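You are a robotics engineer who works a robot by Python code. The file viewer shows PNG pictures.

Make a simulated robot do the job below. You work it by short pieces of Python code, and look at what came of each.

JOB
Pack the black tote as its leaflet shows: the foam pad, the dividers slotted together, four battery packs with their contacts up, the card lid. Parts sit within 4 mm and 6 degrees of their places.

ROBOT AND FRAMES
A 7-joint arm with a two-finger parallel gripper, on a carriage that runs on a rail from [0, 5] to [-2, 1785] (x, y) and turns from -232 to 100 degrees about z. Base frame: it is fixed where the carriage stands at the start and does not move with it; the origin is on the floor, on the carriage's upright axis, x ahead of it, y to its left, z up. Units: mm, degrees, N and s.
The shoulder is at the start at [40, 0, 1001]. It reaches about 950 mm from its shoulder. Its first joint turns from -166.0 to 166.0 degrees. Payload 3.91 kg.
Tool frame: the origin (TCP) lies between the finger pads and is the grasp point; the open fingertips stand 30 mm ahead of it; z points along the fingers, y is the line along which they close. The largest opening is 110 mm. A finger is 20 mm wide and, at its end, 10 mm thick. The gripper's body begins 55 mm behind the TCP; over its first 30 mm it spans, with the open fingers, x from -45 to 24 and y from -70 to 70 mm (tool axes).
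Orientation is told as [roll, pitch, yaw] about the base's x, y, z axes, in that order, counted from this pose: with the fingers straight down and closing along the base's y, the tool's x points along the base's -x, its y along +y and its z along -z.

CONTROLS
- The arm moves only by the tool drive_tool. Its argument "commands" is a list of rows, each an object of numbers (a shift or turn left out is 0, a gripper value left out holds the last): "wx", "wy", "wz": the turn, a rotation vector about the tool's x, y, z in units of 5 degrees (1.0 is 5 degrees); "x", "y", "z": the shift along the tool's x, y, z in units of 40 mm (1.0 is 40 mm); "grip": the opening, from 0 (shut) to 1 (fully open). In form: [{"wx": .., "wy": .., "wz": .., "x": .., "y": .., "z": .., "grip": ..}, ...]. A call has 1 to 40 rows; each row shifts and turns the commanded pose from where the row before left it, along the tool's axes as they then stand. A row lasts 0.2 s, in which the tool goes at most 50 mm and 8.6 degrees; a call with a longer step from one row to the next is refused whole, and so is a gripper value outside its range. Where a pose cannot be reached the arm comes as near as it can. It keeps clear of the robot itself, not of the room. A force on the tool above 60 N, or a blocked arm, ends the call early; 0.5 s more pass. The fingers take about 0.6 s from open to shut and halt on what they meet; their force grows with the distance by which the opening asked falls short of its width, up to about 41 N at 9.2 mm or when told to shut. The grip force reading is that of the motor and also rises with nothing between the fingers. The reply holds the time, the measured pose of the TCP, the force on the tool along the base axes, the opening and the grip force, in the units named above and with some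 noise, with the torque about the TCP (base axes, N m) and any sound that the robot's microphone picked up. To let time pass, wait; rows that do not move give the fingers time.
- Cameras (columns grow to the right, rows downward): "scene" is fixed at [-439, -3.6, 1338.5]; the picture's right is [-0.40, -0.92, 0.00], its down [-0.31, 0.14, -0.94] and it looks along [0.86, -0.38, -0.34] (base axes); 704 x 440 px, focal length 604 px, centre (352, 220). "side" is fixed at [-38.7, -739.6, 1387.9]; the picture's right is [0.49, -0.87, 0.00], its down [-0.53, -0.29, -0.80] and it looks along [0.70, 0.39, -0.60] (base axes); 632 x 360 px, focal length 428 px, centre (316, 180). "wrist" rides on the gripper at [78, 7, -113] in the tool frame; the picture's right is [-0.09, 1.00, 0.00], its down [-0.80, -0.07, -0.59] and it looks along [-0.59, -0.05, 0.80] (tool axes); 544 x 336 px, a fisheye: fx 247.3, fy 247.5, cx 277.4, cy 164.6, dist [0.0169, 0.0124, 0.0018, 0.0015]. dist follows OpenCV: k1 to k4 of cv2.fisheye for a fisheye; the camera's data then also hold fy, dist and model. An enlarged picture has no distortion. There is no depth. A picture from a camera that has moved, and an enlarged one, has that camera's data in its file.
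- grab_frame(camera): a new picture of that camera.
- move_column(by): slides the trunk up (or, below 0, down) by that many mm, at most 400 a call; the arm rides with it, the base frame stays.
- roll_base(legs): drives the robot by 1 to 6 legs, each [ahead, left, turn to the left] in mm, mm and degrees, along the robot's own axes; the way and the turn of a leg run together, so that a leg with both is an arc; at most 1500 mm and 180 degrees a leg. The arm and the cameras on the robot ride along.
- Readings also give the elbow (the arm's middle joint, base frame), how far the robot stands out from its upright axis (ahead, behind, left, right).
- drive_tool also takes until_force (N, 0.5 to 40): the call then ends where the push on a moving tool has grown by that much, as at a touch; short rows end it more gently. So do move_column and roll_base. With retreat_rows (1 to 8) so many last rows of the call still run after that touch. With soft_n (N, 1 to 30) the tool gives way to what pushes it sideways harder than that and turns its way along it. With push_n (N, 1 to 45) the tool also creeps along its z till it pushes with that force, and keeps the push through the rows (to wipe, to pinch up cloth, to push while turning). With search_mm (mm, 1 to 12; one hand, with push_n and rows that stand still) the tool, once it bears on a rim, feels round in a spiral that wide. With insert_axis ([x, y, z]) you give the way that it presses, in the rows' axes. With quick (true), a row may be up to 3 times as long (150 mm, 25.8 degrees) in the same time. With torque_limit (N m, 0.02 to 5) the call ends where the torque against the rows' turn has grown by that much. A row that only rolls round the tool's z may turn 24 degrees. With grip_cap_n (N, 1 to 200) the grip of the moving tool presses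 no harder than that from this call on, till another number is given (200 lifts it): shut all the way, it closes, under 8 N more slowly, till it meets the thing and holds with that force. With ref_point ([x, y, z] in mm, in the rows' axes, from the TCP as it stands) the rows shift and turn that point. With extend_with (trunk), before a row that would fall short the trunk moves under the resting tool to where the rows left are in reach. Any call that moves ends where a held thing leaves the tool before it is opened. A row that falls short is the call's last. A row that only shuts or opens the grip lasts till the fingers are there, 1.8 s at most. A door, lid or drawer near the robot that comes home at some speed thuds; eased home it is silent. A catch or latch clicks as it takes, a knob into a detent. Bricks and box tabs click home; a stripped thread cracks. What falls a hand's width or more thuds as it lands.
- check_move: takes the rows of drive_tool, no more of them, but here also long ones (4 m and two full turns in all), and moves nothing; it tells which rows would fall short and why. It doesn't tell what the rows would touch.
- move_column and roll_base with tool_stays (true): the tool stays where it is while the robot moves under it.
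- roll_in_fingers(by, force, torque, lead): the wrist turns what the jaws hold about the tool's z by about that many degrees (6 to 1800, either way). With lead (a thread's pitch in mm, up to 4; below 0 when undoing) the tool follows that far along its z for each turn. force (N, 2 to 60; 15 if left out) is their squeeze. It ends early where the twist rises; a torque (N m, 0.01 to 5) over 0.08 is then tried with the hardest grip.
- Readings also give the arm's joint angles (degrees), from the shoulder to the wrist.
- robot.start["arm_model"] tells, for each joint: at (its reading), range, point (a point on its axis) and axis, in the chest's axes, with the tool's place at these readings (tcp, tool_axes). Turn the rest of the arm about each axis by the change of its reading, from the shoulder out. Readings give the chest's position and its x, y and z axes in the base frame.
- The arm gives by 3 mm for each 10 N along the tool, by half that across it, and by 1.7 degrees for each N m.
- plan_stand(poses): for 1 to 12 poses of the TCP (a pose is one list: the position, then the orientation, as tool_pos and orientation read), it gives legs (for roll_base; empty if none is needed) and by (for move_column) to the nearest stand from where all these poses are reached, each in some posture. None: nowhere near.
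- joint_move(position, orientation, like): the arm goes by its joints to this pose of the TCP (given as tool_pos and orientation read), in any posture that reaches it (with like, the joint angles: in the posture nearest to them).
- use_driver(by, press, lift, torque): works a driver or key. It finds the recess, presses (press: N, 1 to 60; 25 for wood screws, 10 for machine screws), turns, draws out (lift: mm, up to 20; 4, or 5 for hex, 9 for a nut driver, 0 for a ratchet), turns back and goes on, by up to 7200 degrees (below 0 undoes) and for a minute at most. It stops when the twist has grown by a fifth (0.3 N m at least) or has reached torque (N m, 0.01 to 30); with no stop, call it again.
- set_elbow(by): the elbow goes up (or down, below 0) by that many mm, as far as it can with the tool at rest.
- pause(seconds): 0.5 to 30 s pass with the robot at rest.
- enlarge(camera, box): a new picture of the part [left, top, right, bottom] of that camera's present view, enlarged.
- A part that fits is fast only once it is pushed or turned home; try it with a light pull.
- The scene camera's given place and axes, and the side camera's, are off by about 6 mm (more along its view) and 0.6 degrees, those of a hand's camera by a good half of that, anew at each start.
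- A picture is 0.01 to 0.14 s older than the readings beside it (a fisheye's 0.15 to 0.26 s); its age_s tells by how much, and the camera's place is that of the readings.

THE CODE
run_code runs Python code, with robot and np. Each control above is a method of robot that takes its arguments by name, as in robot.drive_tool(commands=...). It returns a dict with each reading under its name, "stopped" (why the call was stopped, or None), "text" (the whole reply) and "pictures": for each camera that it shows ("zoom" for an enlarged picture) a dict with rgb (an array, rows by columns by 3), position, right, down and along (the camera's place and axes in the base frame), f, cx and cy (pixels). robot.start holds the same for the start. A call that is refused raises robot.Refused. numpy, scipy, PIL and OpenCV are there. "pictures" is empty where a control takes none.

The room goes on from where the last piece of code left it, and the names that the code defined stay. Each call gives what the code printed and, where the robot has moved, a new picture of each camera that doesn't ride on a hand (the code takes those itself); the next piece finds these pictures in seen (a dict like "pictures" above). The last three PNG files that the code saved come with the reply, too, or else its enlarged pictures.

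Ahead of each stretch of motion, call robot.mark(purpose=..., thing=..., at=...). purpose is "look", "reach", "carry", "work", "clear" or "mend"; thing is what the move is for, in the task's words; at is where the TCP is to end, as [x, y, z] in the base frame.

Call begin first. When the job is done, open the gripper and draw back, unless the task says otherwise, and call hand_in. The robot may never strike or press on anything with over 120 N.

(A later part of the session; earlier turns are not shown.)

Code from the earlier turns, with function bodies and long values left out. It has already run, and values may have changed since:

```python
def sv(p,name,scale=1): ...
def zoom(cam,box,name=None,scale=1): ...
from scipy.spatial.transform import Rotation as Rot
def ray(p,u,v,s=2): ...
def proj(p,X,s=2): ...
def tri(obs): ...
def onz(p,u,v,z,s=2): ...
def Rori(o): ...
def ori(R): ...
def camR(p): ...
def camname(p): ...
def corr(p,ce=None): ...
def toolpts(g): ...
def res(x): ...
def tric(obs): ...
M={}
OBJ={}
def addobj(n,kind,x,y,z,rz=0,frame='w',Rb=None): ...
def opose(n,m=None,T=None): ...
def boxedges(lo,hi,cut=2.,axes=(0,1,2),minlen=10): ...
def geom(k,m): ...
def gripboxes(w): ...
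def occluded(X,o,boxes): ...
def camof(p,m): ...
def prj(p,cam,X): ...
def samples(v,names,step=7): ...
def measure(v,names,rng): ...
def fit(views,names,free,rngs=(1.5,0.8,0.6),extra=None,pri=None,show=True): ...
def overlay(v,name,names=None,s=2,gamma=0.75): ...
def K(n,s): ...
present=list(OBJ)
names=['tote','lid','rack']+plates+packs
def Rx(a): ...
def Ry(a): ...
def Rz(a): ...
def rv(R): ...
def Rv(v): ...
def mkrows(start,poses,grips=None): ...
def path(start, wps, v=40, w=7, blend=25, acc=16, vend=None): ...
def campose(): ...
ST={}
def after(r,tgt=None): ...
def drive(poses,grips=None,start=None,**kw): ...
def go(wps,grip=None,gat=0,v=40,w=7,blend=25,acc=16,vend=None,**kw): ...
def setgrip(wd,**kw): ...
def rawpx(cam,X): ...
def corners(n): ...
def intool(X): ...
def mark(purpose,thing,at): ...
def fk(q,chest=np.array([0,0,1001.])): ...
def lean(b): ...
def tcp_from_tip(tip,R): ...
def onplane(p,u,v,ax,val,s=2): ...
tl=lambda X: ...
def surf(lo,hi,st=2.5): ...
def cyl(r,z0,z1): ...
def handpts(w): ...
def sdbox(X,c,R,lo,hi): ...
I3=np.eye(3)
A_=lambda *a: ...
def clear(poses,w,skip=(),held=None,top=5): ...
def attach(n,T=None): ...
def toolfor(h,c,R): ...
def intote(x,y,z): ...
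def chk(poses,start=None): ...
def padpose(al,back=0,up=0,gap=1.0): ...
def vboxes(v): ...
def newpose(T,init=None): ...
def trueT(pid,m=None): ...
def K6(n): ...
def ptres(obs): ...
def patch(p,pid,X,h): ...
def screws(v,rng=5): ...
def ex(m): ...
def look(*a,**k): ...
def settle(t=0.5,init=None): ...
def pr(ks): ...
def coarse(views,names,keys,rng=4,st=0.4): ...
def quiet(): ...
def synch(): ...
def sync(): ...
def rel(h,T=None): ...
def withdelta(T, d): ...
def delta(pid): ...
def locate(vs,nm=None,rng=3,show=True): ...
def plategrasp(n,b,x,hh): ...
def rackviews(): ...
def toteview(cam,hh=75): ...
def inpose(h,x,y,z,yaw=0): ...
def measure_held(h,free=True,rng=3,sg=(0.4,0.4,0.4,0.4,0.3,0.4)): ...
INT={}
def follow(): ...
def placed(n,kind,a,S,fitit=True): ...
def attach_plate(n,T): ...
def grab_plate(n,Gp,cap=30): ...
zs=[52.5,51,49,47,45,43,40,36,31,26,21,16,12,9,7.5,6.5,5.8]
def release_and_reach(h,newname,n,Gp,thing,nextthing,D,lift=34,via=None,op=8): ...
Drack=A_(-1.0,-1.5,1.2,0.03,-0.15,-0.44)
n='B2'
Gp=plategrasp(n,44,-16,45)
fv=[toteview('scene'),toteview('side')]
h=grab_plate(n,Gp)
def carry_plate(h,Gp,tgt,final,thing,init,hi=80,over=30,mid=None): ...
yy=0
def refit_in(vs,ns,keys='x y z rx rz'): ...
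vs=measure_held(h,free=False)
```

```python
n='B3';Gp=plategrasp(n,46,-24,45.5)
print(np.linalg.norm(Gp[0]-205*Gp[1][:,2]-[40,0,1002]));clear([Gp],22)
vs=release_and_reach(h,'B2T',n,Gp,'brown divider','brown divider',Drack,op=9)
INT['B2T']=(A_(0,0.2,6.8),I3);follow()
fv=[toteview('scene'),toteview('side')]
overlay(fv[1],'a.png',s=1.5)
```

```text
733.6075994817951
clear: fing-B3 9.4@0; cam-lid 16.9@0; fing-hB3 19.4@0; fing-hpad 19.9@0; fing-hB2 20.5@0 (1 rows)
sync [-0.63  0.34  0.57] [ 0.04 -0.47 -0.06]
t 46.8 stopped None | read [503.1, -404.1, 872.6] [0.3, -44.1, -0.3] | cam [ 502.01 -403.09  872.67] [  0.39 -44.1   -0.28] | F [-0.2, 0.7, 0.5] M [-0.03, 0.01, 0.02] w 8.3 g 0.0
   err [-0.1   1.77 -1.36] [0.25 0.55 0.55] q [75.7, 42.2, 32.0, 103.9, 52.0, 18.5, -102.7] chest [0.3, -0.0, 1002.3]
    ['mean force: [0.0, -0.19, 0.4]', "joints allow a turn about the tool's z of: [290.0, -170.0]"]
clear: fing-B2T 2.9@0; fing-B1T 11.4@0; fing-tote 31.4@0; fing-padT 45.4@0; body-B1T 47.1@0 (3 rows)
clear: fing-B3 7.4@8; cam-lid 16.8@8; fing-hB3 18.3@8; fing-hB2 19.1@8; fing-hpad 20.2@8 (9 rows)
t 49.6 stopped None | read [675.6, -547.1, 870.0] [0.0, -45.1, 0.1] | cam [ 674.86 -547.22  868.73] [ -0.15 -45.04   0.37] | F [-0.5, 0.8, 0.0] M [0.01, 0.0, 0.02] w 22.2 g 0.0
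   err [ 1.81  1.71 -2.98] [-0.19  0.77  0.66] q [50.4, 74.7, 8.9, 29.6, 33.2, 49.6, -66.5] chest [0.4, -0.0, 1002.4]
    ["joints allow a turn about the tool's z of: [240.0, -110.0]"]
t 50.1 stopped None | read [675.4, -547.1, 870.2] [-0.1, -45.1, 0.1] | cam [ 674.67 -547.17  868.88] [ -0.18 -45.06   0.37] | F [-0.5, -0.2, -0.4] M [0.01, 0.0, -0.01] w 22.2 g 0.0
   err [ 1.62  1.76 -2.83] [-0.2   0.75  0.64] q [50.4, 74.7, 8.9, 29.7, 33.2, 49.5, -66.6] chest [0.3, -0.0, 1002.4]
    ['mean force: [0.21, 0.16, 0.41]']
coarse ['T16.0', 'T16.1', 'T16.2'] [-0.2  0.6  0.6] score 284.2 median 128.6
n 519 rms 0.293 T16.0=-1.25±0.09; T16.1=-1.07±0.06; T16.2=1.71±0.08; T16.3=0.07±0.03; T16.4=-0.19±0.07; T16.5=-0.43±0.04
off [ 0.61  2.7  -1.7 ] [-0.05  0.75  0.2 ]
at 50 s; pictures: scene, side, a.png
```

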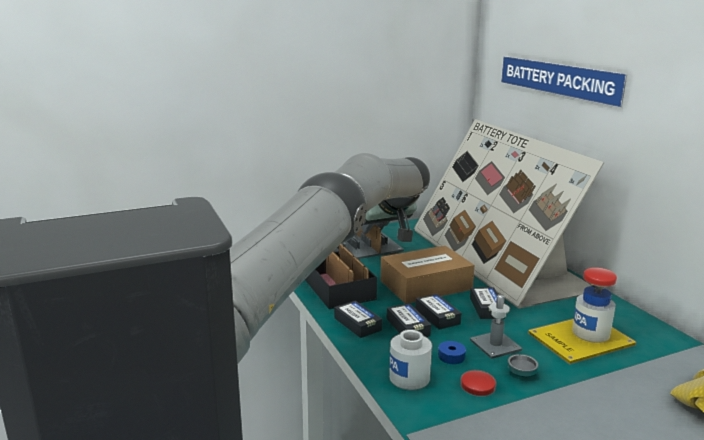

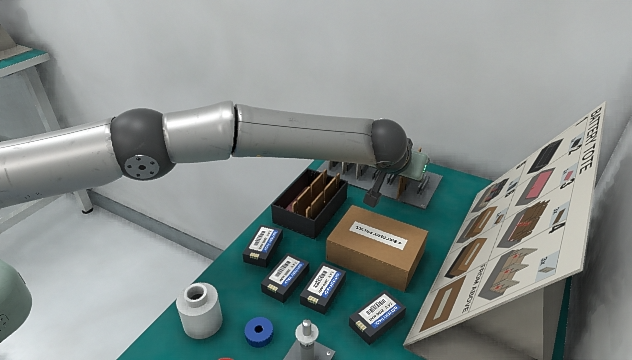

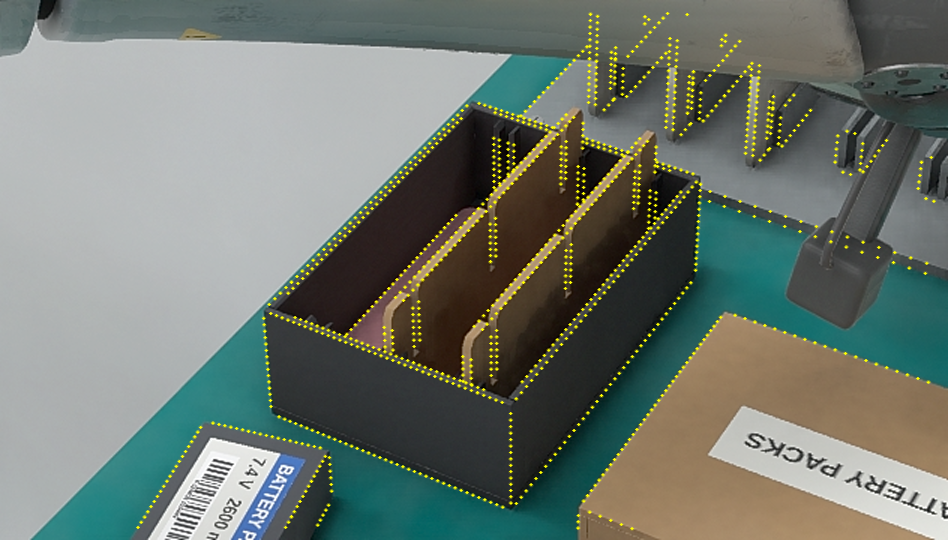

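```python
h=grab_plate(n,Gp)
yy=M['t.rp']
vs=carry_plate(h,Gp,inpose(h,0,yy,53.5),inpose(h,0,yy,6.4),'brown divider',14,over=34)
refit_in(vs,['B1T','B2T'])
overlay(vs[0],'a.png',s=1.5)
```

```text
sync [ 0.37  0.69 -1.12] [-0.13  0.57  0.21]
t 51.1 stopped None | read [673.4, -549.7, 871.0] [0.0, -46.0, -0.2] | cam [ 674.34 -549.84  871.03] [ -0.17 -46.09  -0.04] | F [-0.3, 0.1, -0.2] M [0.03, 0.02, -0.02] w 2.1 g 40.8
   err [ 1.53  1.1  -1.26] [-0.12 -0.09  0.21] q [51.0, 74.3, 9.7, 30.7, 33.8, 48.5, -67.5] chest [0.3, -0.0, 1002.4]
    ["joints allow a turn about the tool's z of: [240.0, -110.0]"]
t 51.6 stopped None | read [673.5, -549.7, 871.0] [-0.1, -46.0, -0.2] | cam [ 674.33 -549.77  870.97] [ -0.21 -46.07  -0.02] | F [0.2, -0.6, 0.7] M [-0.01, 0.05, 0.01] w 2.1 g 24.8
   err [ 1.52  1.17 -1.32] [-0.15 -0.07  0.2 ] q [50.9, 74.3, 9.7, 30.7, 33.8, 48.5, -67.4] chest [0.3, -0.0, 1002.4]
    ['mean force: [0.45, -0.09, 0.23]']
coarse ['T17.0', 'T17.1', 'T17.2'] [-0.4  0.4 -0.4] score 273.5 median 142.7
sync [-0.23  0.1  -0.03] [-0.06 -0.25 -0.22]
B3H.x=16.23; B3H.y=0.00; B3H.z=78.94; T17.0=-1.75; T17.1=-1.07; T17.2=1.29; T17.3=0.08; T17.4=-0.18; T17.5=-0.42
clear: held-tote 6.1@10; held-B1T 22.3@4; held-B2T 23.7@5; held-G3 24.6@4; fing-B2T 32.0@10 (11 rows)
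t 54.5 stopped None | read [494.0, -375.4, 919.7] [0.7, -46.1, -0.5] | cam [ 494.44 -376.16  917.86] [  0.65 -46.05  -0.44] | F [-0.4, 0.8, 0.5] M [0.03, -0.04, 0.01] w 2.2 g 25.0
   err [-0.07 -0.99 -2.9 ] [0.45 0.2  0.56] q [77.0, 34.3, 33.2, 109.3, 58.6, 20.9, -105.3] chest [-0.4, -0.3, 1000.2]
    ["joints allow a turn about the tool's z of: [290.0, -180.0]"]
t 55.0 stopped None | read [494.0, -375.7, 919.8] [0.7, -46.1, -0.5] | cam [ 494.54 -376.38  917.94] [  0.63 -46.04  -0.43] | F [0.2, 0.3, -0.5] M [-0.01, -0.02, -0.01] w 2.2 g 25.2
   err [ 0.03 -1.21 -2.82] [0.44 0.21 0.55] q [76.9, 34.3, 33.2, 109.3, 58.6, 20.9, -105.3] chest [-0.4, -0.4, 1000.2]
    ['mean force: [0.07, -0.22, 0.04]']
n 421 rms 0.236 tote.x=540.04±0.07; tote.y=-405.48±0.04; tote.rz=-0.55±0.04
coarse ['T18.0', 'T18.1', 'T18.2'] [-0.2  0.6  0.6] score 1154.0 median 563.9
n 3732 rms 0.281 T18.0=0.31±0.03; T18.1=0.02±0.02; T18.2=2.43±0.03; T18.3=-0.01±0.01; T18.4=-0.18±0.01; T18.5=-0.41±0.01; B3H.x=16.36±0.13; B3H.y=-0.03±0.03; B3H.z=79.23±0.13; B3H.rx=0.03±0.06; B3H.ry=-0.01±0.14; B3H.rz=-0.02±0.03
held corners in tote [[-66.23, 29.12, 52.82], [67.08, 29.44, 52.79], [-66.22, 28.66, 110.48], [67.1, 28.98, 110.45]]
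B1T [ -0.2 -29.6   6.9] [0.28 0.04 0.01]
B2T [-0.31  0.32  6.86] [ 0.13  0.   -0.04]
at 55 s; pictures: scene, side, a.png
```

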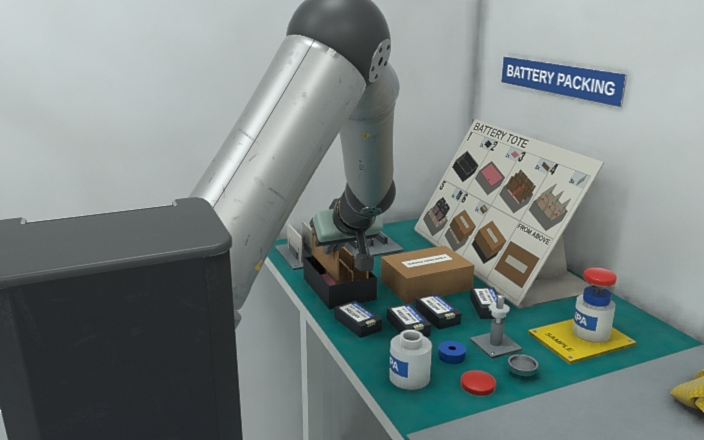

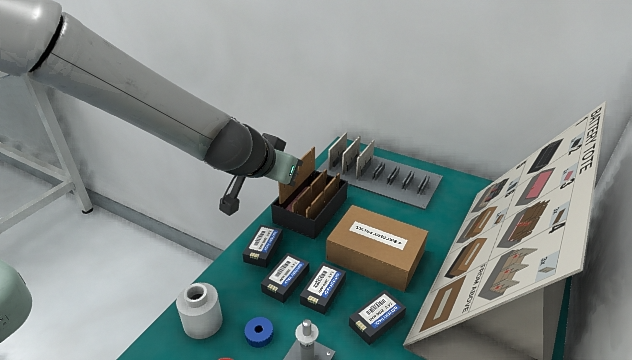

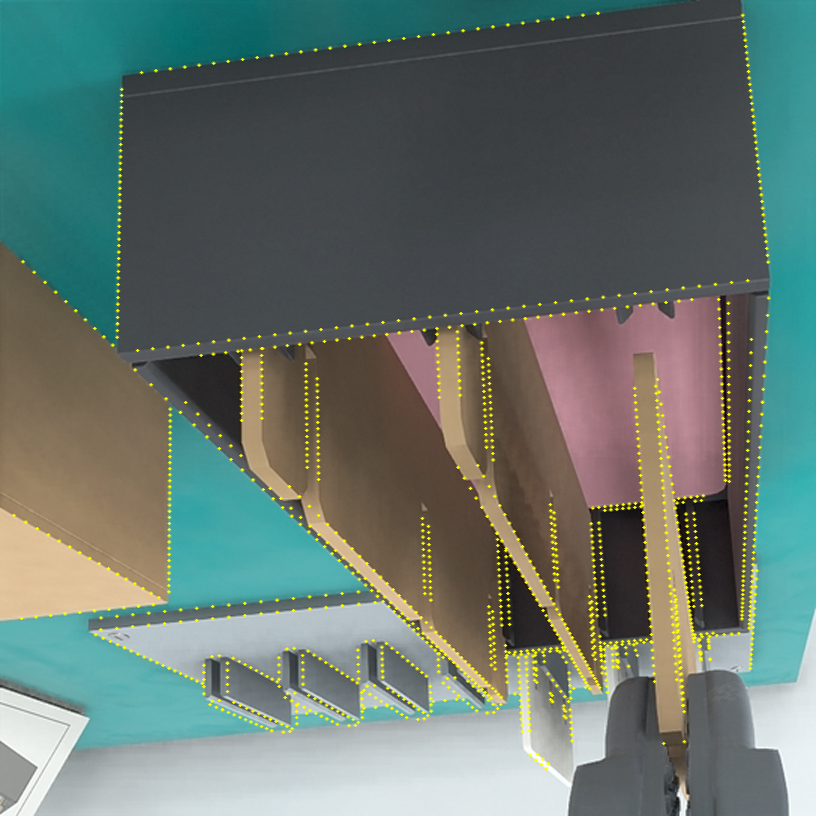

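```python
sync();zs[-1]=6.0
r=drive([inpose(h,-0.1,yy,z) for z in zs],until_force=4)
pid=settle()
vs=measure_held(h,free=False)
overlay(vs[0],'a.png',s=1.3)
```

```text
sync [ 0.33 -1.19 -0.38] [0.43 0.02 0.14]
t 58.8 stopped None | read [495.4, -374.9, 874.3] [-0.4, -46.5, 0.2] | cam [ 493.35 -374.24  872.26] [ -0.41 -46.31   0.41] | F [-0.7, -0.6, 1.3] M [0.01, 0.05, 0.02] w 2.2 g 25.5
   err [-0.97  0.88 -1.31] [-0.26 -0.07  0.64] q [81.8, 42.1, 40.0, 110.7, 62.7, 13.1, -115.9] chest [-0.5, -0.4, 1000.3]
    ["joints allow a turn about the tool's z of: [300.0, -180.0]"]
t 59.5 stopped None | read [495.3, -374.8, 874.3] [-0.4, -46.5, 0.2] | cam [ 493.36 -374.14  872.29] [ -0.39 -46.32   0.39] | F [-0.7, -1.2, -0.6] M [0.02, 0.01, 0.03] w 2.2 g 25.4
   err [-0.96  0.98 -1.27] [-0.24 -0.09  0.63] q [81.8, 42.1, 40.0, 110.7, 62.8, 13.1, -115.9] chest [-0.4, -0.4, 1000.2]
    ['mean force: [0.15, -0.33, 0.35]']
n 461 rms 0.233 tote.x=540.08±0.06; tote.y=-405.41±0.03; tote.rz=-0.58±0.03
coarse ['T19.0', 'T19.1', 'T19.2'] [ 1.  -0.6 -0.6] score 756.9 median 346.1
n 2632 rms 0.383 T19.0=1.07±0.04; T19.1=-0.41±0.02; T19.2=1.88±0.02; T19.3=0.02±0.02; T19.4=-0.15±0.02; T19.5=-0.54±0.02
held corners in tote [[-66.43, 30.04, 6.52], [66.88, 30.34, 7.08], [-66.67, 30.27, 64.18], [66.64, 30.57, 64.74]]
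at 60 s; pictures: scene, side, a.png
```

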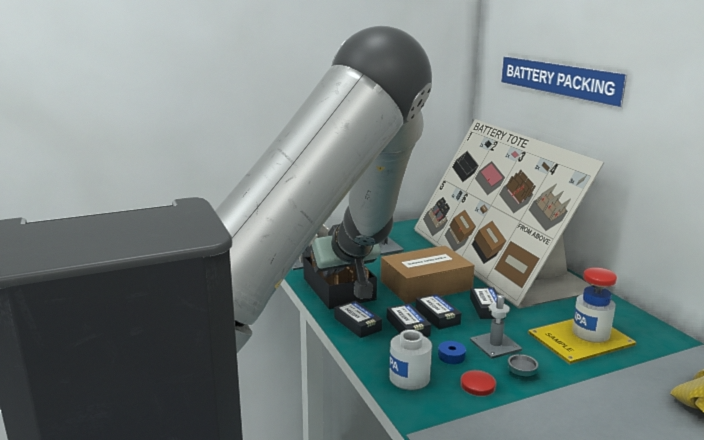

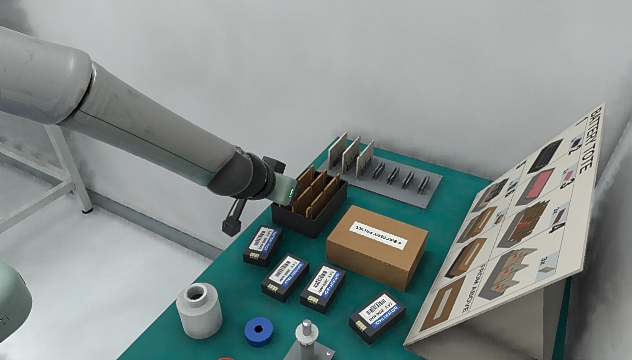

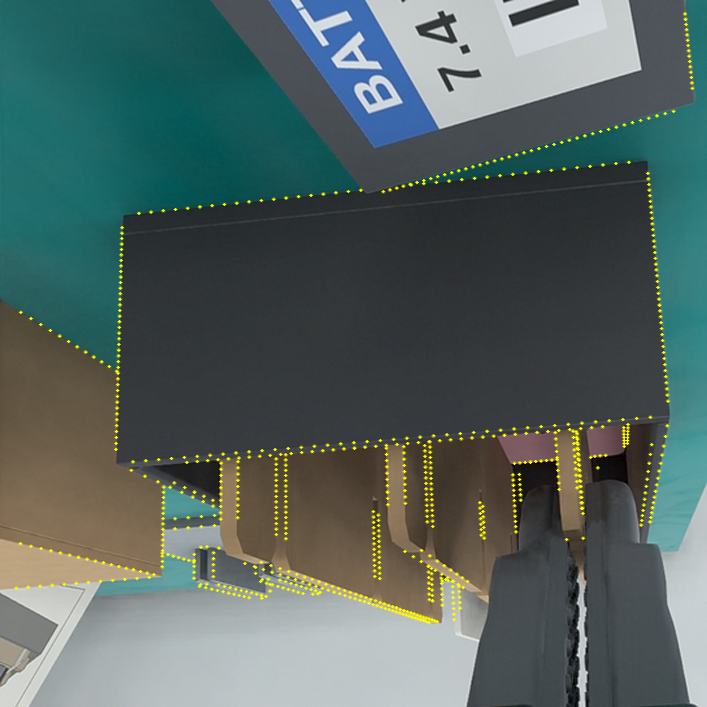

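```python
def greygrasp(n,b,d):
    s,c=np.sin(np.radians(b)),np.cos(np.radians(b))
    x0=-M['G.p']/2+(d+10*s)*s/c/2
    Gp=plategrasp(n,b,x0,M['G.H']-d);print('x0',x0,'span',20*c+(d+10*s)*s/c,'reach',np.linalg.norm(Gp[0]-205*Gp[1][:,2]-[40,0,1001]));return Gp
n='G1';Gp=greygrasp(n,14,10.5)
vs=release_and_reach(h,'B3T',n,Gp,'brown divider','grey divider',Drack,op=7.5)
INT['B3T']=(A_(0.1,30.1,6.85),I3);follow()
fv=[toteview('scene'),toteview('side')]
fit(fv,['tote'],K('tote','x y rz'));follow()
refit_in(fv+vs,['B1T','B2T','B3T'])
overlay(fv[1],'a.png',s=1.5)
```

```text
x0 -13.324695593885604 span 22.627037586112344 reach 720.8427856464507
sync [0.11 0.57 0.61] [-0.23 -0.24  0.09]
t 61.0 stopped None | read [495.4, -374.8, 874.3] [-0.4, -46.5, 0.2] | cam [ 493.36 -374.14  872.3 ] [ -0.39 -46.33   0.39] | F [0.0, -0.6, 0.0] M [0.0, -0.04, -0.03] w 6.5 g 0.1
   err [-1.07  0.41 -1.88] [-0.02  0.15  0.54] q [81.8, 42.2, 40.0, 110.7, 62.8, 13.0, -115.9] chest [-0.4, -0.4, 1000.2]
    ['mean force: [-0.05, -0.03, -0.21]', "joints allow a turn about the tool's z of: [300.0, -180.0]"]
clear: fing-B3T 2.2@0; fing-tote 5.5@0; fing-B2T 11.8@0; fing-B1T 40.4@0; fing-padT 45.4@0 (3 rows)
clear: fing-G1 8.3@8; fing-G2 13.4@7; fing-hG1 25.9@8; fing-hG2 27.3@8; fing-B2T 27.3@1 (9 rows)
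t 63.8 stopped None | read [700.6, -375.6, 880.9] [0.1, -13.7, -0.3] | cam [ 699.5  -375.7   880.01] [  0.02 -13.67  -0.24] | F [0.3, -1.2, 0.0] M [-0.02, -0.04, -0.02] w 21.7 g 0.0
   err [-1.66 -0.03 -2.95] [0.03 0.33 0.25] q [28.4, 64.8, -9.5, 39.3, 17.4, 65.3, -37.2] chest [-0.4, -0.4, 1000.2]
    ["joints allow a turn about the tool's z of: [220.0, -150.0]"]
t 64.3 stopped None | read [700.6, -375.6, 881.2] [0.1, -13.7, -0.2] | cam [ 699.48 -375.73  880.3 ] [ -0.01 -13.72  -0.23] | F [-0.7, -0.5, -0.1] M [-0.01, -0.02, 0.02] w 21.7 g 0.0
   err [-1.68 -0.07 -2.66] [0.01 0.28 0.25] q [28.4, 64.7, -9.5, 39.3, 17.4, 65.3, -37.2] chest [-0.4, -0.4, 1000.2]
    ['mean force: [0.12, -0.02, 0.23]']
coarse ['T20.0', 'T20.1', 'T20.2'] [ 2.2 -0.2 -0.2] score 306.8 median 148.9
n 533 rms 0.236 T20.0=0.85±0.11; T20.1=-1.52±0.05; T20.2=1.52±0.13; T20.3=0.09±0.05; T20.4=-0.12±0.09; T20.5=-0.40±0.03
off [ 1.24 -0.49 -0.45] [ 0.09  0.16 -0.25]
n 501 rms 0.249 tote.x=539.08±0.06; tote.y=-403.89±0.04; tote.rz=-1.66±0.04
B1T [  0.23 -29.96   6.91] [-0.07  0.04 -0.04]
B2T [-0.17  0.15  6.9 ] [ 0.07  0.   -0.09]
B3T [ 0.17 30.2   6.93] [-0.02  0.   -0.  ]
at 64 s; pictures: scene, side, a.png
```

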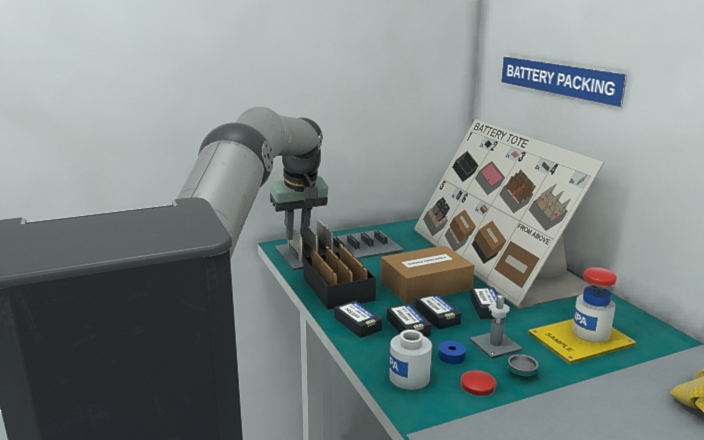

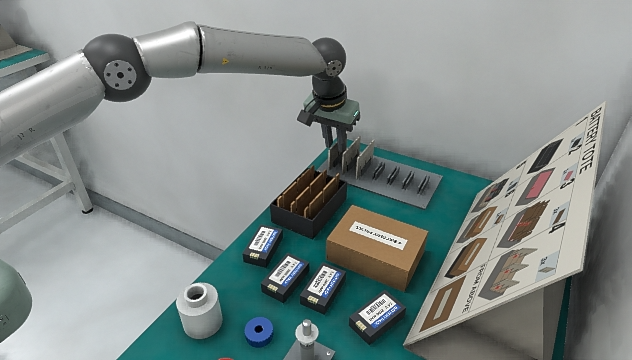

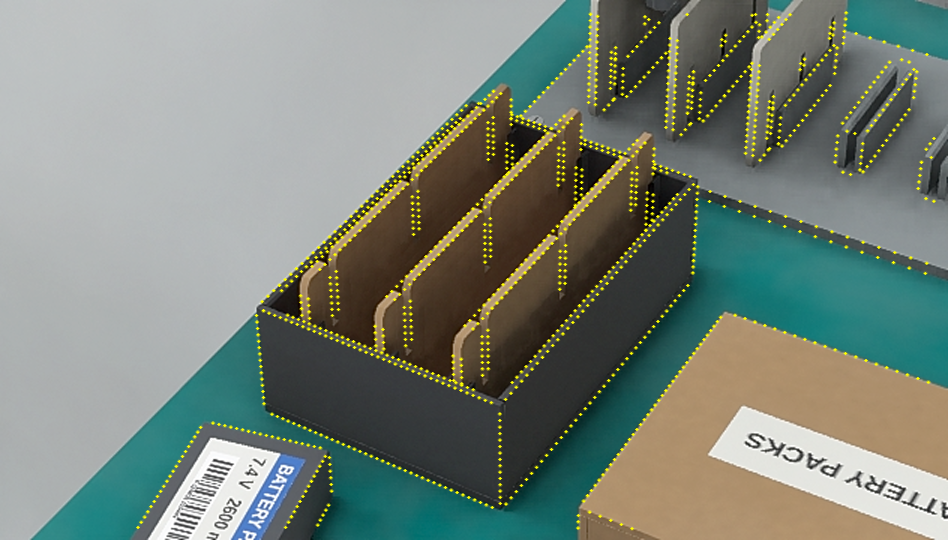

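```python
h=grab_plate(n,Gp)
xx=M['B.p'];ZS=6.9
tgt=inpose(h,xx,0.1,70.5,-90);fin=inpose(h,xx,0.1,ZS,-90)
clear([fin],3);clear([fin],13)
wps=[(Gp[0]+[-2,0,42],Gp[1],10),(Gp[0]+[-14,0,84],Rz(-6)@Gp[1],20),(tgt[0]+[0,0,18],tgt[1],25),tgt]
ps=path(ST['cmd'],wps,vend=7,w=8);clear(ps[2:],3,held=h);chk(ps+[fin])
mark('carry','grey divider',fin[0])
drive(ps);settle(init=20)
vs=measure_held(h)
overlay(vs[0],'a.png',s=1.5);overlay(vs[-2],'b.png',s=1.5)
```

```text
sync [-0.83 -1.59 -1.14] [ 0.1   0.16 -0.15]
t 65.2 stopped None | read [700.4, -374.1, 881.5] [0.0, -13.9, 0.0] | cam [ 699.55 -373.91  879.81] [ -0.04 -13.72   0.26] | F [1.7, -0.8, -0.4] M [-0.01, -0.02, 0.0] w 2.0 g 40.8
   err [ 0.46  2.85 -2.47] [-0.04  0.28  0.63] q [28.3, 64.3, -9.4, 40.2, 17.4, 64.8, -37.7] chest [-0.4, -0.4, 1000.2]
    ["joints allow a turn about the tool's z of: [220.0, -150.0]"]
t 65.7 stopped None | read [700.3, -374.2, 881.5] [0.0, -13.9, 0.0] | cam [ 699.45 -373.98  879.82] [ -0.06 -13.73   0.24] | F [-0.4, -0.3, -0.5] M [0.01, 0.0, 0.0] w 2.0 g 25.7
   err [ 0.36  2.78 -2.46] [-0.05  0.28  0.61] q [28.4, 64.3, -9.4, 40.3, 17.4, 64.8, -37.7] chest [-0.4, -0.4, 1000.2]
    ['mean force: [-0.32, -0.11, 0.2]']
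coarse ['T21.0', 'T21.1', 'T21.2'] [-1.2 -0.4  1.2] score 337.9 median 212.0
sync [ 0.22  0.6  -0.12] [0.05 0.08 0.16]
G1H.x=-1.44; G1H.y=0.00; G1H.z=78.86; T21.0=-0.14; T21.1=-2.18; T21.2=2.34; T21.3=0.10; T21.4=-0.19; T21.5=-0.46
clear: fing-B2T 2.0@0; fing-B3T 2.4@0; fing-tote 6.1@0; fing-B1T 31.9@0; fing-padT 44.4@0 (1 rows)
clear: fing-B2T 2.0@0; fing-B3T 2.4@0; fing-tote 4.1@0; fing-B1T 31.9@0; fing-padT 44.4@0 (1 rows)
clear: held-B3T 5.9@14; held-B2T 5.9@14; held-B1T 6.0@14; held-tote 23.0@14; held-G2 26.2@5 (15 rows)
check: every row is in reach
t 69.4 stopped None | read [590.4, -383.5, 948.2] [-0.3, -14.2, -91.3] | cam [ 591.31 -383.96  947.59] [ -0.24 -14.25 -91.27] | F [-1.2, -0.3, -0.1] M [0.01, 0.0, -0.04] w 2.0 g 24.3
   err [-0.11  0.98 -0.07] [-0.33  0.24  0.33] q [11.3, 50.4, -38.3, 66.0, 18.8, 63.1, 47.9] chest [0.6, 0.7, 1001.8]
    ["joints allow a turn about the tool's z of: [140.0, -250.0]"]
t 69.9 stopped None | read [590.3, -383.5, 948.7] [-0.2, -14.2, -91.3] | cam [ 591.22 -383.97  947.99] [ -0.21 -14.26 -91.25] | F [-0.6, -0.5, 0.5] M [0.0, 0.01, 0.03] w 2.0 g 25.6
   err [-0.2   0.97  0.34] [-0.33  0.21  0.36] q [11.3, 50.4, -38.3, 66.0, 18.8, 63.1, 47.9] chest [0.5, 0.7, 1001.8]
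    ['mean force: [0.14, 0.02, -0.29]']
n 425 rms 0.274 tote.x=539.11±0.08; tote.y=-403.91±0.05; tote.rz=-1.65±0.05
coarse ['T22.0', 'T22.1', 'T22.2'] [-1.4  0.6 -1.4] score 1158.2 median 502.0
n 3690 rms 0.279 T22.0=0.03±0.04; T22.1=-0.52±0.03; T22.2=-0.27±0.04; T22.3=-0.13±0.01; T22.4=0.05±0.01; T22.5=-0.43±0.01; G1H.x=-1.80±0.09; G1H.y=0.03±0.06; G1H.z=78.73±0.10; G1H.rx=0.00±0.08; G1H.ry=0.02±0.15; G1H.rz=0.01±0.10
held corners in tote [[51.28, 44.36, 70.61], [51.16, -45.16, 71.31], [51.54, 44.82, 128.32], [51.42, -44.7, 129.02]]
at 70 s; pictures: scene, side, a.png, b.png
```

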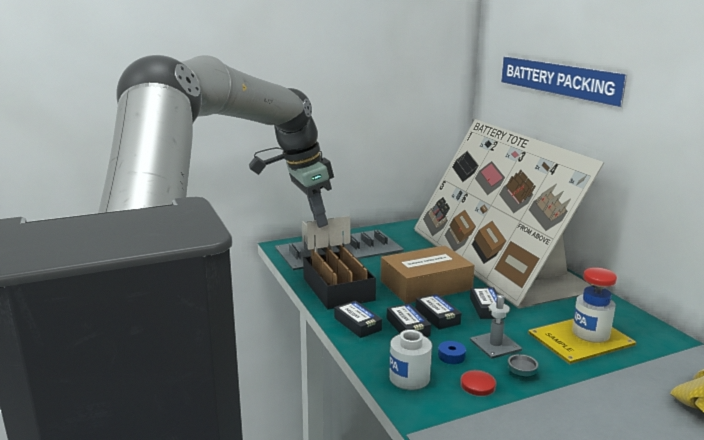

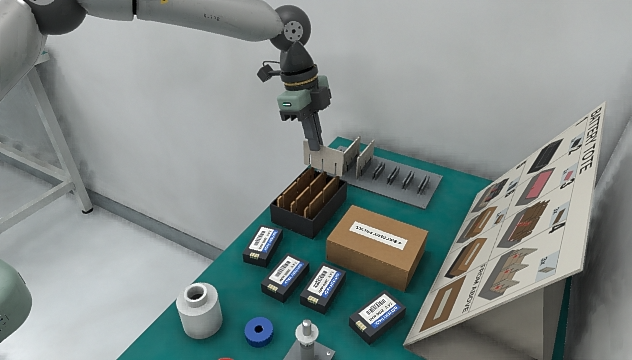

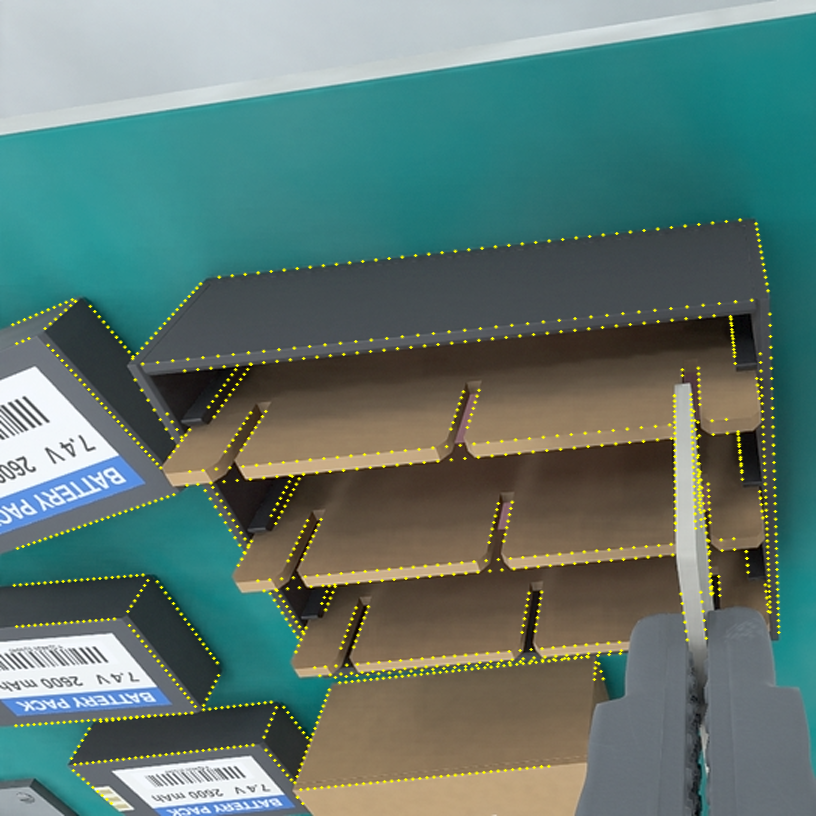

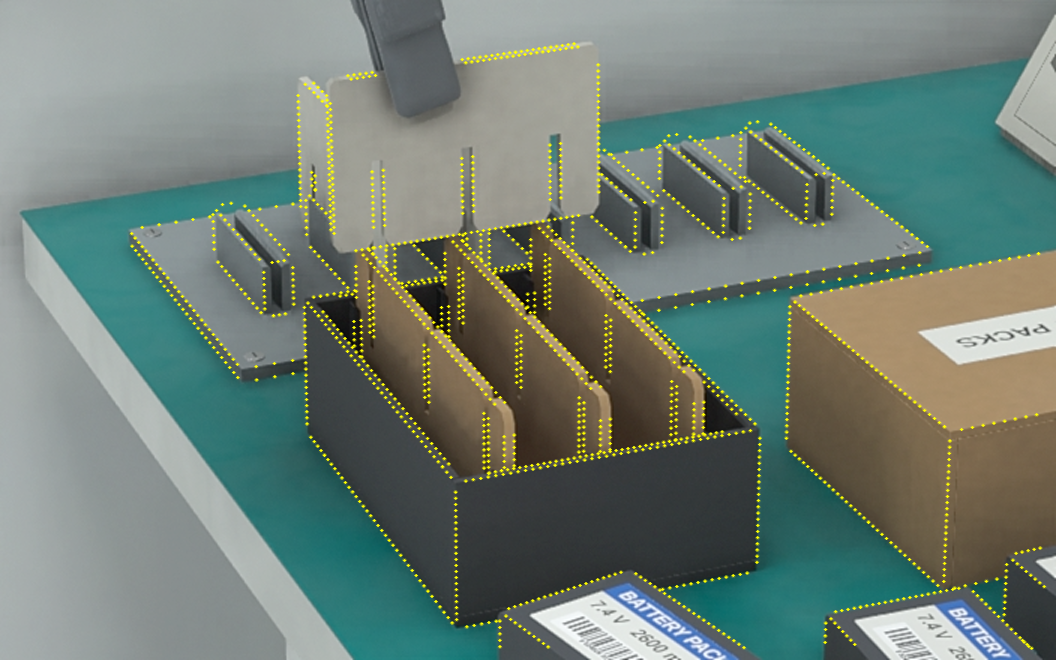

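```python
refit_in(vs,['B1T','B2T','B3T'])
sync()
zg=[69.5,67.5,65,62,58,53,49,45,41,37.5,34.5,31,26,21,16,12,9,7.4,6.4]
r=drive([inpose(h,xx,0.1,z,-90) for z in zg],until_force=4)
pid=settle()
vs=measure_held(h,free=False)
overlay(vs[-2],'a.png',s=1.3)
```

```text
B1T [  0.12 -29.91   6.95] [-0.07  0.04 -0.07]
B2T [-0.17  0.17  6.99] [ 0.04  0.   -0.09]
B3T [ 0.12 30.17  6.97] [-0.06 -0.   -0.01]
sync [-0.17  0.45  0.07] [-0.46  0.27 -0.07]
t 73.9 stopped None | read [591.8, -382.8, 884.0] [-0.2, -13.8, -91.3] | cam [ 592.44 -383.08  882.27] [ -0.11 -13.8  -91.14] | F [-0.4, 0.0, 2.1] M [0.01, 0.02, -0.01] w 2.0 g 25.8
   err [ 1.    1.51 -1.07] [0.13 0.1  0.49] q [11.9, 54.3, -36.2, 69.2, 20.4, 56.3, 47.7] chest [0.4, 0.8, 1001.8]
    ["joints allow a turn about the tool's z of: [140.0, -250.0]"]
t 74.4 stopped None | read [591.8, -382.8, 884.0] [-0.1, -13.8, -91.3] | cam [ 592.41 -383.09  882.26] [ -0.08 -13.81 -91.13] | F [0.8, 0.0, 1.3] M [0.03, -0.01, 0.0] w 2.0 g 25.4
   err [ 0.97  1.51 -1.07] [0.13 0.07 0.51] q [11.9, 54.3, -36.2, 69.2, 20.4, 56.3, 47.7] chest [0.4, 0.8, 1001.8]
    ['mean force: [-0.03, 0.53, 1.97]']
n 504 rms 0.219 tote.x=539.07±0.05; tote.y=-403.88±0.03; tote.rz=-1.66±0.04
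coarse ['T23.0', 'T23.1', 'T23.2'] [-0.2 -0.6  2.2] score 849.1 median 383.2
n 2928 rms 0.31 T23.0=-0.26±0.04; T23.1=-1.32±0.03; T23.2=1.76±0.03; T23.3=-0.09±0.02; T23.4=-0.07±0.02; T23.5=-0.51±0.02
held corners in tote [[52.5, 45.11, 7.11], [52.51, -44.41, 7.04], [52.51, 45.07, 64.82], [52.52, -44.45, 64.76]]
at 74 s; pictures: scene, side, a.png
```

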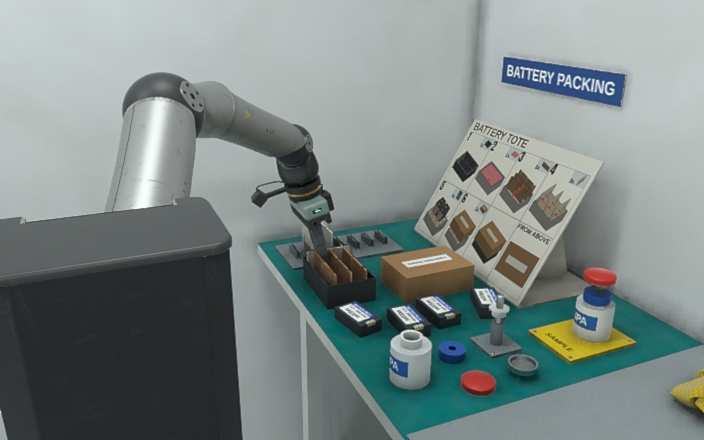

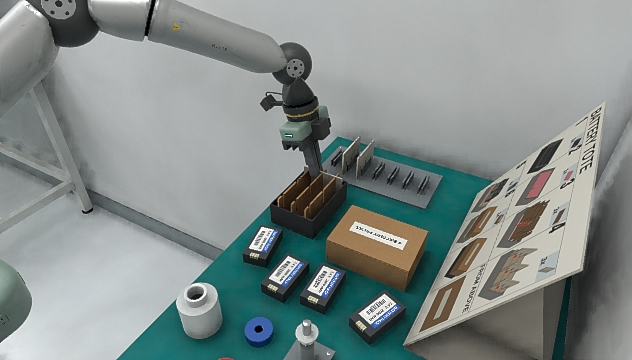

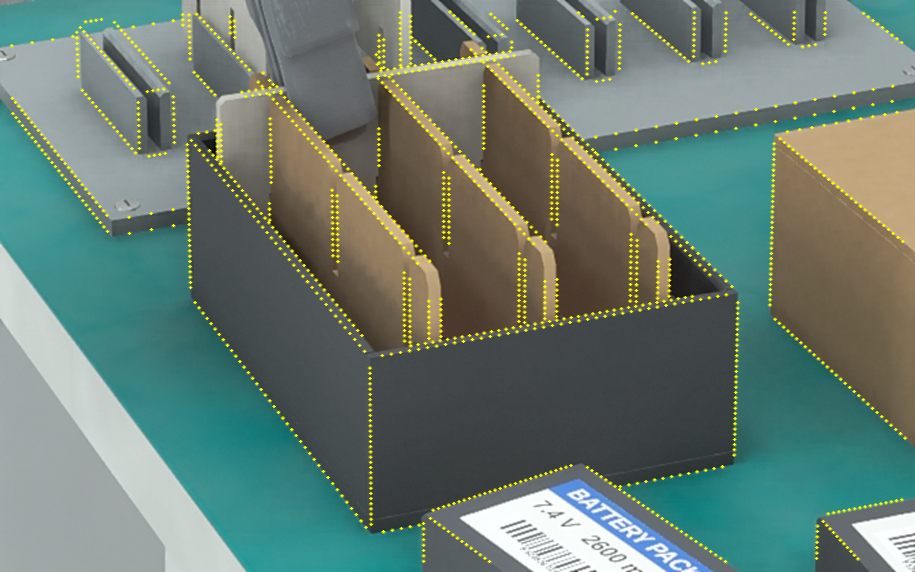

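```python
Drack=A_(0.0,-1.6,1.7,0.08,-0.15,-0.44)
n='G2';Gp=greygrasp(n,19,10)
vs=release_and_reach(h,'G1T',n,Gp,'grey divider','grey divider',Drack,op=13)
fv=[toteview('scene'),toteview('side')]
fit(fv,['tote'],K('tote','x y rz'));follow()
refit_in(fv+vs,['B1T','B2T','B3T','G1T'])
overlay(fv[1],'a.png',s=1.3)
```

```text
x0 -12.653108529796715 span 23.474668700756528 reach 723.2189311198106
sync [0.71 0.19 0.69] [ 0.04  0.   -0.01]
t 75.0 stopped None | read [592.5, -384.3, 881.8] [0.2, -13.4, -91.4] | cam [ 592.43 -382.77  881.45] [  0.13 -13.36 -91.3 ] | F [0.8, 0.7, 0.6] M [0.04, 0.02, -0.03] w 13.3 g 0.1
   err [ 0.28  1.64 -2.57] [ 0.53 -0.14  0.39] q [12.2, 54.2, -35.9, 69.2, 20.8, 56.4, 47.4] chest [0.5, 0.7, 1001.7]
    ['mean force: [0.12, 0.01, 0.6]', "joints allow a turn about the tool's z of: [140.0, -250.0]"]
clear: fing-B2T 2.5@0; fing-B3T 3.8@0; fing-G1T 4.9@0; fing-tote 12.0@0; fing-B1T 32.4@0 (3 rows)
clear: fing-G2 9.2@16; fing-G3 12.4@14; fing-hG2 25.2@16; fing-hG1 25.9@16; fing-hG3 26.1@16 (17 rows)
t 79.5 stopped None | read [698.0, -410.9, 880.6] [0.4, -18.9, -0.4] | cam [ 696.05 -407.83  879.88] [  0.35 -18.98  -0.22] | F [0.7, 0.1, -0.7] M [0.03, 0.01, 0.04] w 22.0 g 0.0
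   err [-0.67  3.51 -2.21] [ 0.5  -0.06  0.36] q [33.5, 65.3, -3.9, 38.9, 16.6, 61.0, -40.5] chest [0.4, 0.7, 1001.8]
    ["joints allow a turn about the tool's z of: [220.0, -140.0]"]
t 80.0 stopped None | read [697.9, -411.0, 880.8] [0.4, -18.9, -0.4] | cam [ 695.96 -407.96  880.01] [  0.35 -18.99  -0.24] | F [0.1, -0.4, 0.2] M [-0.02, 0.01, 0.01] w 22.0 g 0.2
   err [-0.76  3.37 -2.08] [ 0.5  -0.08  0.34] q [33.5, 65.3, -3.9, 39.0, 16.6, 61.0, -40.5] chest [0.5, 0.7, 1001.8]
    ['mean force: [-0.17, -0.02, 0.2]']
coarse ['T24.0', 'T24.1', 'T24.2'] [ 1.  -2.2 -1.4] score 249.3 median 125.8
n 413 rms 0.295 T24.0=0.74±0.10; T24.1=-3.55±0.06; T24.2=1.07±0.15; T24.3=0.06±0.04; T24.4=-0.12±0.09; T24.5=-0.57±0.04
off [-0.28  0.1  -0.95] [ 0.39 -0.12 -0.3 ]
n 442 rms 0.226 tote.x=539.07±0.06; tote.y=-403.88±0.04; tote.rz=-1.65±0.04
B1T [  0.4  -29.79   6.91] [ 0.03  0.04 -0.01]
B2T [0.51 0.22 6.9 ] [ 0.1   0.   -0.12]
B3T [ 0.56 30.09  6.93] [-0.11 -0.   -0.04]
G1T [52.74  0.18  6.95] [  0.1    0.04 -90.17]
at 80 s; pictures: scene, side, a.png
```

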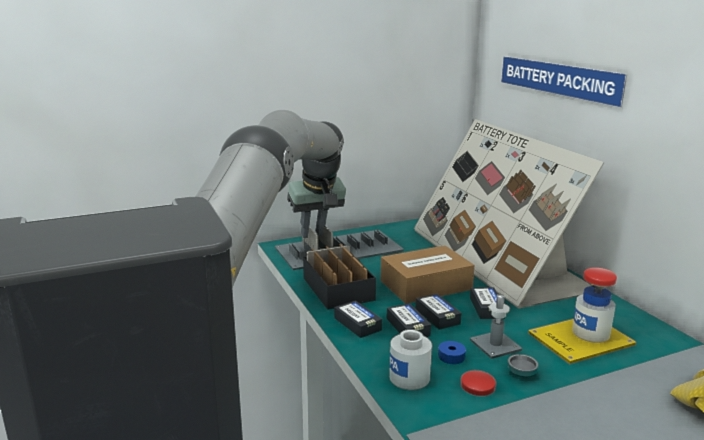

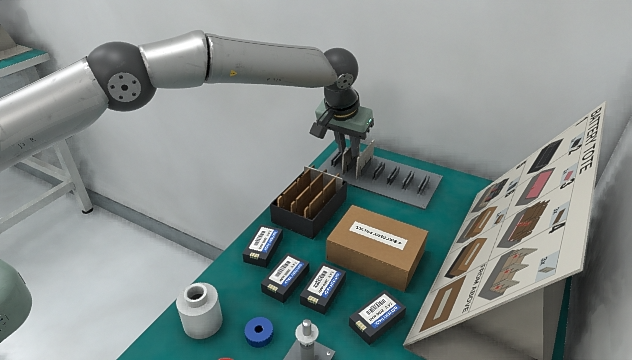

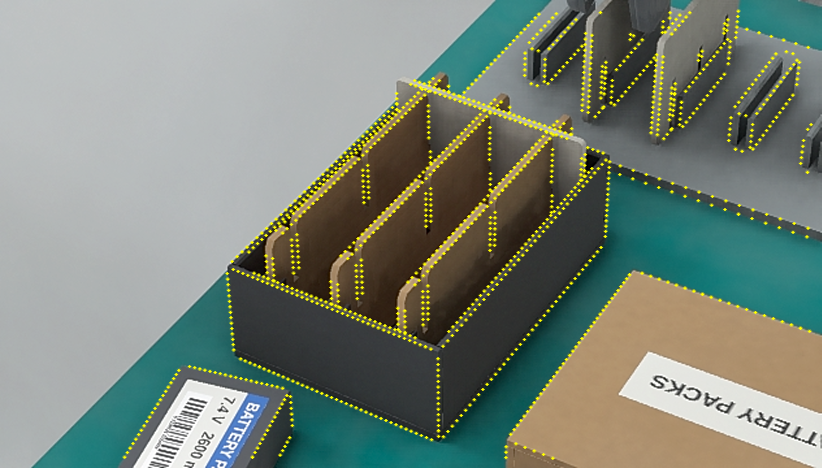

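```python
def carry_grey(h,Gp,xx):
    tgt=inpose(h,xx,0.1,70.5,-90);fin=inpose(h,xx,0.1,ZS,-90)
    clear([fin],13,top=3)
    wps=[(Gp[0]+[-2,0,42],Gp[1],10),(Gp[0]+[-18,0,84],Rz(-6)@Gp[1],20),(tgt[0]+[0,0,18],tgt[1],25),tgt]
    ps=path(ST['cmd'],wps,vend=7,w=8);clear(ps[2:],3,held=h);chk(ps+[fin])
    mark('carry','grey divider',fin[0])
    drive(ps);settle(init=22)
    return measure_held(h,rng=4)
h=grab_plate(n,Gp)
vs=carry_grey(h,Gp,0.4)
refit_in(vs,['B1T','B2T','B3T','G1T'])
overlay(vs[0],'a.png',s=1.3)
```

```text
sync [-0.01 -0.18 -1.01] [ 0.56 -0.2  -0.23]
t 81.4 stopped None | read [698.1, -410.4, 882.5] [-0.1, -18.8, 0.3] | cam [ 697.23 -409.5   880.98] [ -0.1  -18.8    0.26] | F [-0.8, -0.4, -0.4] M [0.02, 0.03, -0.04] w 1.9 g 25.7
   err [ 0.24  2.12 -1.05] [-0.1   0.2   0.62] q [33.4, 65.2, -4.0, 38.9, 16.3, 61.1, -40.8] chest [0.5, 0.7, 1001.8]
    ["joints allow a turn about the tool's z of: [220.0, -140.0]"]
t 81.9 stopped None | read [698.1, -410.4, 882.5] [-0.1, -18.8, 0.3] | cam [ 697.23 -409.49  880.99] [ -0.1  -18.8    0.26] | F [-0.3, 0.1, 0.5] M [0.02, -0.03, 0.0] w 1.9 g 25.2
   err [ 0.25  2.12 -1.05] [-0.1   0.2   0.62] q [33.4, 65.2, -4.0, 38.9, 16.3, 61.1, -40.9] chest [0.5, 0.7, 1001.8]
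    ['mean force: [0.24, -0.24, -0.16]']
coarse ['T25.0', 'T25.1', 'T25.2'] [-1.2  1.6 -0. ] score 280.9 median 164.5
sync [-0.26  0.25 -0.05] [-0.08  0.08  0.21]
G2H.x=3.20; G2H.y=0.00; G2H.z=79.28; T25.0=-0.51; T25.1=-1.88; T25.2=0.99; T25.3=0.02; T25.4=-0.12; T25.5=-0.42
clear: fing-B3T 1.6@0; fing-B2T 1.9@0; fing-tote 23.4@0 (1 rows)
clear: held-B3T 5.9@14; held-B1T 5.9@14; held-B2T 5.9@14; held-tote 23.0@14; held-G1T 24.0@8 (15 rows)
check: every row is in reach
t 85.6 stopped None | read [539.5, -378.7, 947.1] [0.1, -19.0, -91.3] | cam [ 540.7  -379.81  945.62] [  0.15 -18.99 -91.24] | F [0.9, 0.3, 0.4] M [0.01, -0.01, 0.01] w 1.9 g 25.1
   err [ 0.58  1.31 -1.86] [-0.07 -0.14  0.47] q [6.1, 43.3, -41.4, 82.3, 14.7, 51.7, 47.1] chest [0.5, 0.7, 1001.6]
    ["joints allow a turn about the tool's z of: [150.0, -250.0]"]
t 86.1 stopped None | read [539.6, -378.7, 947.4] [0.1, -19.0, -91.2] | cam [ 540.82 -379.8   946.  ] [  0.16 -18.98 -91.18] | F [-0.9, 0.1, -0.8] M [-0.01, 0.05, -0.01] w 1.9 g 25.6
   err [ 0.69  1.31 -1.48] [-0.06 -0.15  0.52] q [6.1, 43.2, -41.4, 82.3, 14.7, 51.7, 47.0] chest [0.5, 0.7, 1001.6]
    ['mean force: [-0.23, 0.02, 0.04]']
n 395 rms 0.194 tote.x=539.10±0.07; tote.y=-403.91±0.04; tote.rz=-1.65±0.05
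coarse ['T26.0', 'T26.1', 'T26.2'] [-0.8 -0.4  1.2] score 1060.0 median 459.2
n 3319 rms 0.27 T26.0=-0.50±0.03; T26.1=-0.76±0.03; T26.2=1.12±0.04; T26.3=-0.16±0.01; T26.4=0.10±0.01; T26.5=-0.47±0.01; G2H.x=3.12±0.07; G2H.y=0.01±0.05; G2H.z=79.34±0.08; G2H.rx=-0.02±0.06; G2H.ry=-0.07±0.14; G2H.rz=0.01±0.08
held corners in tote [[0.62, 45.05, 69.98], [0.69, -44.47, 70.43], [0.58, 45.34, 127.69], [0.66, -44.18, 128.14]]
B1T [  0.26 -29.89   6.91] [-0.06  0.04 -0.14]
B2T [0.52 0.28 6.96] [ 0.12  0.   -0.1 ]
B3T [ 0.55 30.27  7.01] [ 0.01 -0.   -0.03]
G1T [52.58  0.33  6.91] [ -0.07   0.04 -90.18]
at 86 s; pictures: scene, side, a.png
```

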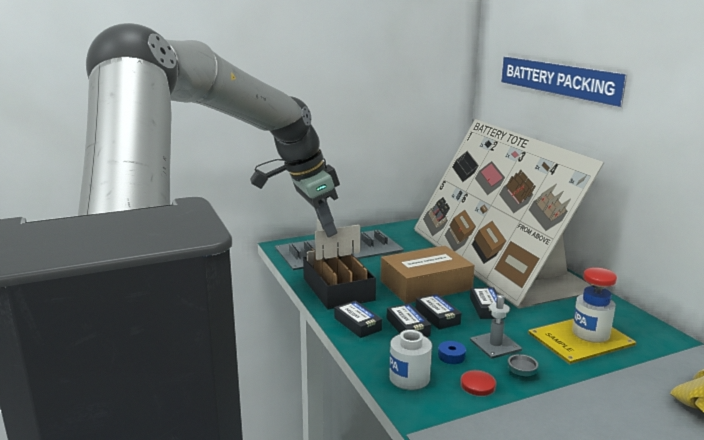

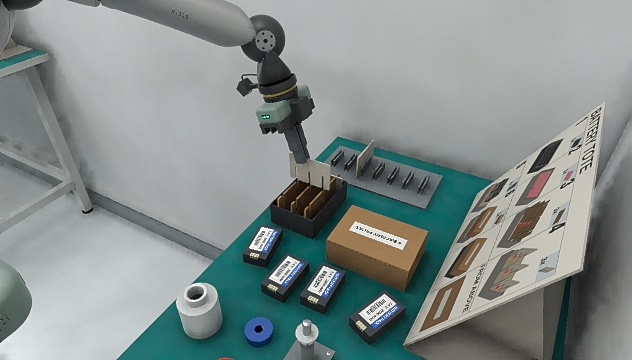

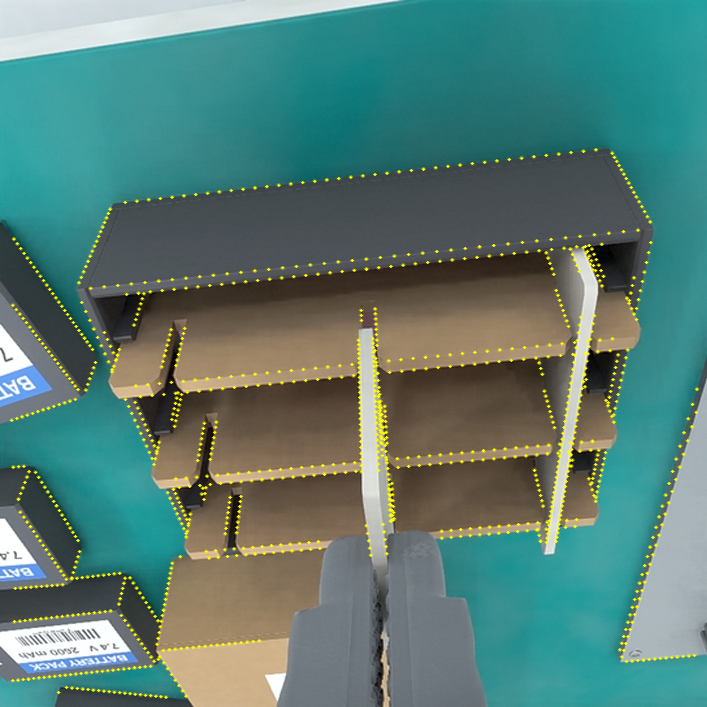

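```python
sync();zg[-1]=6.6
r=drive([inpose(h,0.2,0.1,z,-90) for z in zg],until_force=4)
pid=settle()
vs=measure_held(h,free=False,rng=4)
overlay(vs[-2],'a.png',s=1.2)
```

```text
sync [ 0.2   0.55 -0.35] [-0.22 -0.05  0.05]
t 90.3 stopped None | read [539.8, -380.3, 884.2] [0.1, -19.0, -91.2] | cam [ 540.5  -380.98  882.89] [  0.07 -19.02 -91.06] | F [0.8, 0.9, 0.0] M [0.01, -0.01, -0.02] w 1.9 g 25.1
   err [ 0.59  0.15 -0.74] [-0.16 -0.04  0.62] q [7.3, 47.6, -39.0, 85.1, 16.7, 44.7, 47.0] chest [0.5, 0.7, 1001.6]
    ["joints allow a turn about the tool's z of: [150.0, -260.0]"]
t 90.8 stopped None | read [539.8, -380.3, 884.3] [0.1, -19.0, -91.2] | cam [ 540.5  -380.96  882.88] [  0.07 -19.01 -91.05] | F [-0.4, 0.6, 0.3] M [0.03, 0.02, -0.03] w 1.9 g 25.3
   err [ 0.59  0.16 -0.76] [-0.16 -0.04  0.62] q [7.3, 47.6, -39.0, 85.1, 16.7, 44.7, 46.9] chest [0.5, 0.7, 1001.6]
    ['mean force: [0.35, 0.04, -0.47]']
n 492 rms 0.212 tote.x=539.05±0.05; tote.y=-403.91±0.03; tote.rz=-1.66±0.04
coarse ['T27.0', 'T27.1', 'T27.2'] [0.4 0.4 0.8] score 853.1 median 411.5
n 2884 rms 0.319 T27.0=-0.18±0.03; T27.1=-0.47±0.03; T27.2=1.82±0.03; T27.3=-0.14±0.03; T27.4=-0.01±0.01; T27.5=-0.58±0.01
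held corners in tote [[0.7, 44.19, 7.55], [0.79, -45.33, 8.0], [0.65, 44.48, 65.27], [0.74, -45.04, 65.72]]
at 91 s; pictures: scene, side, a.png
```

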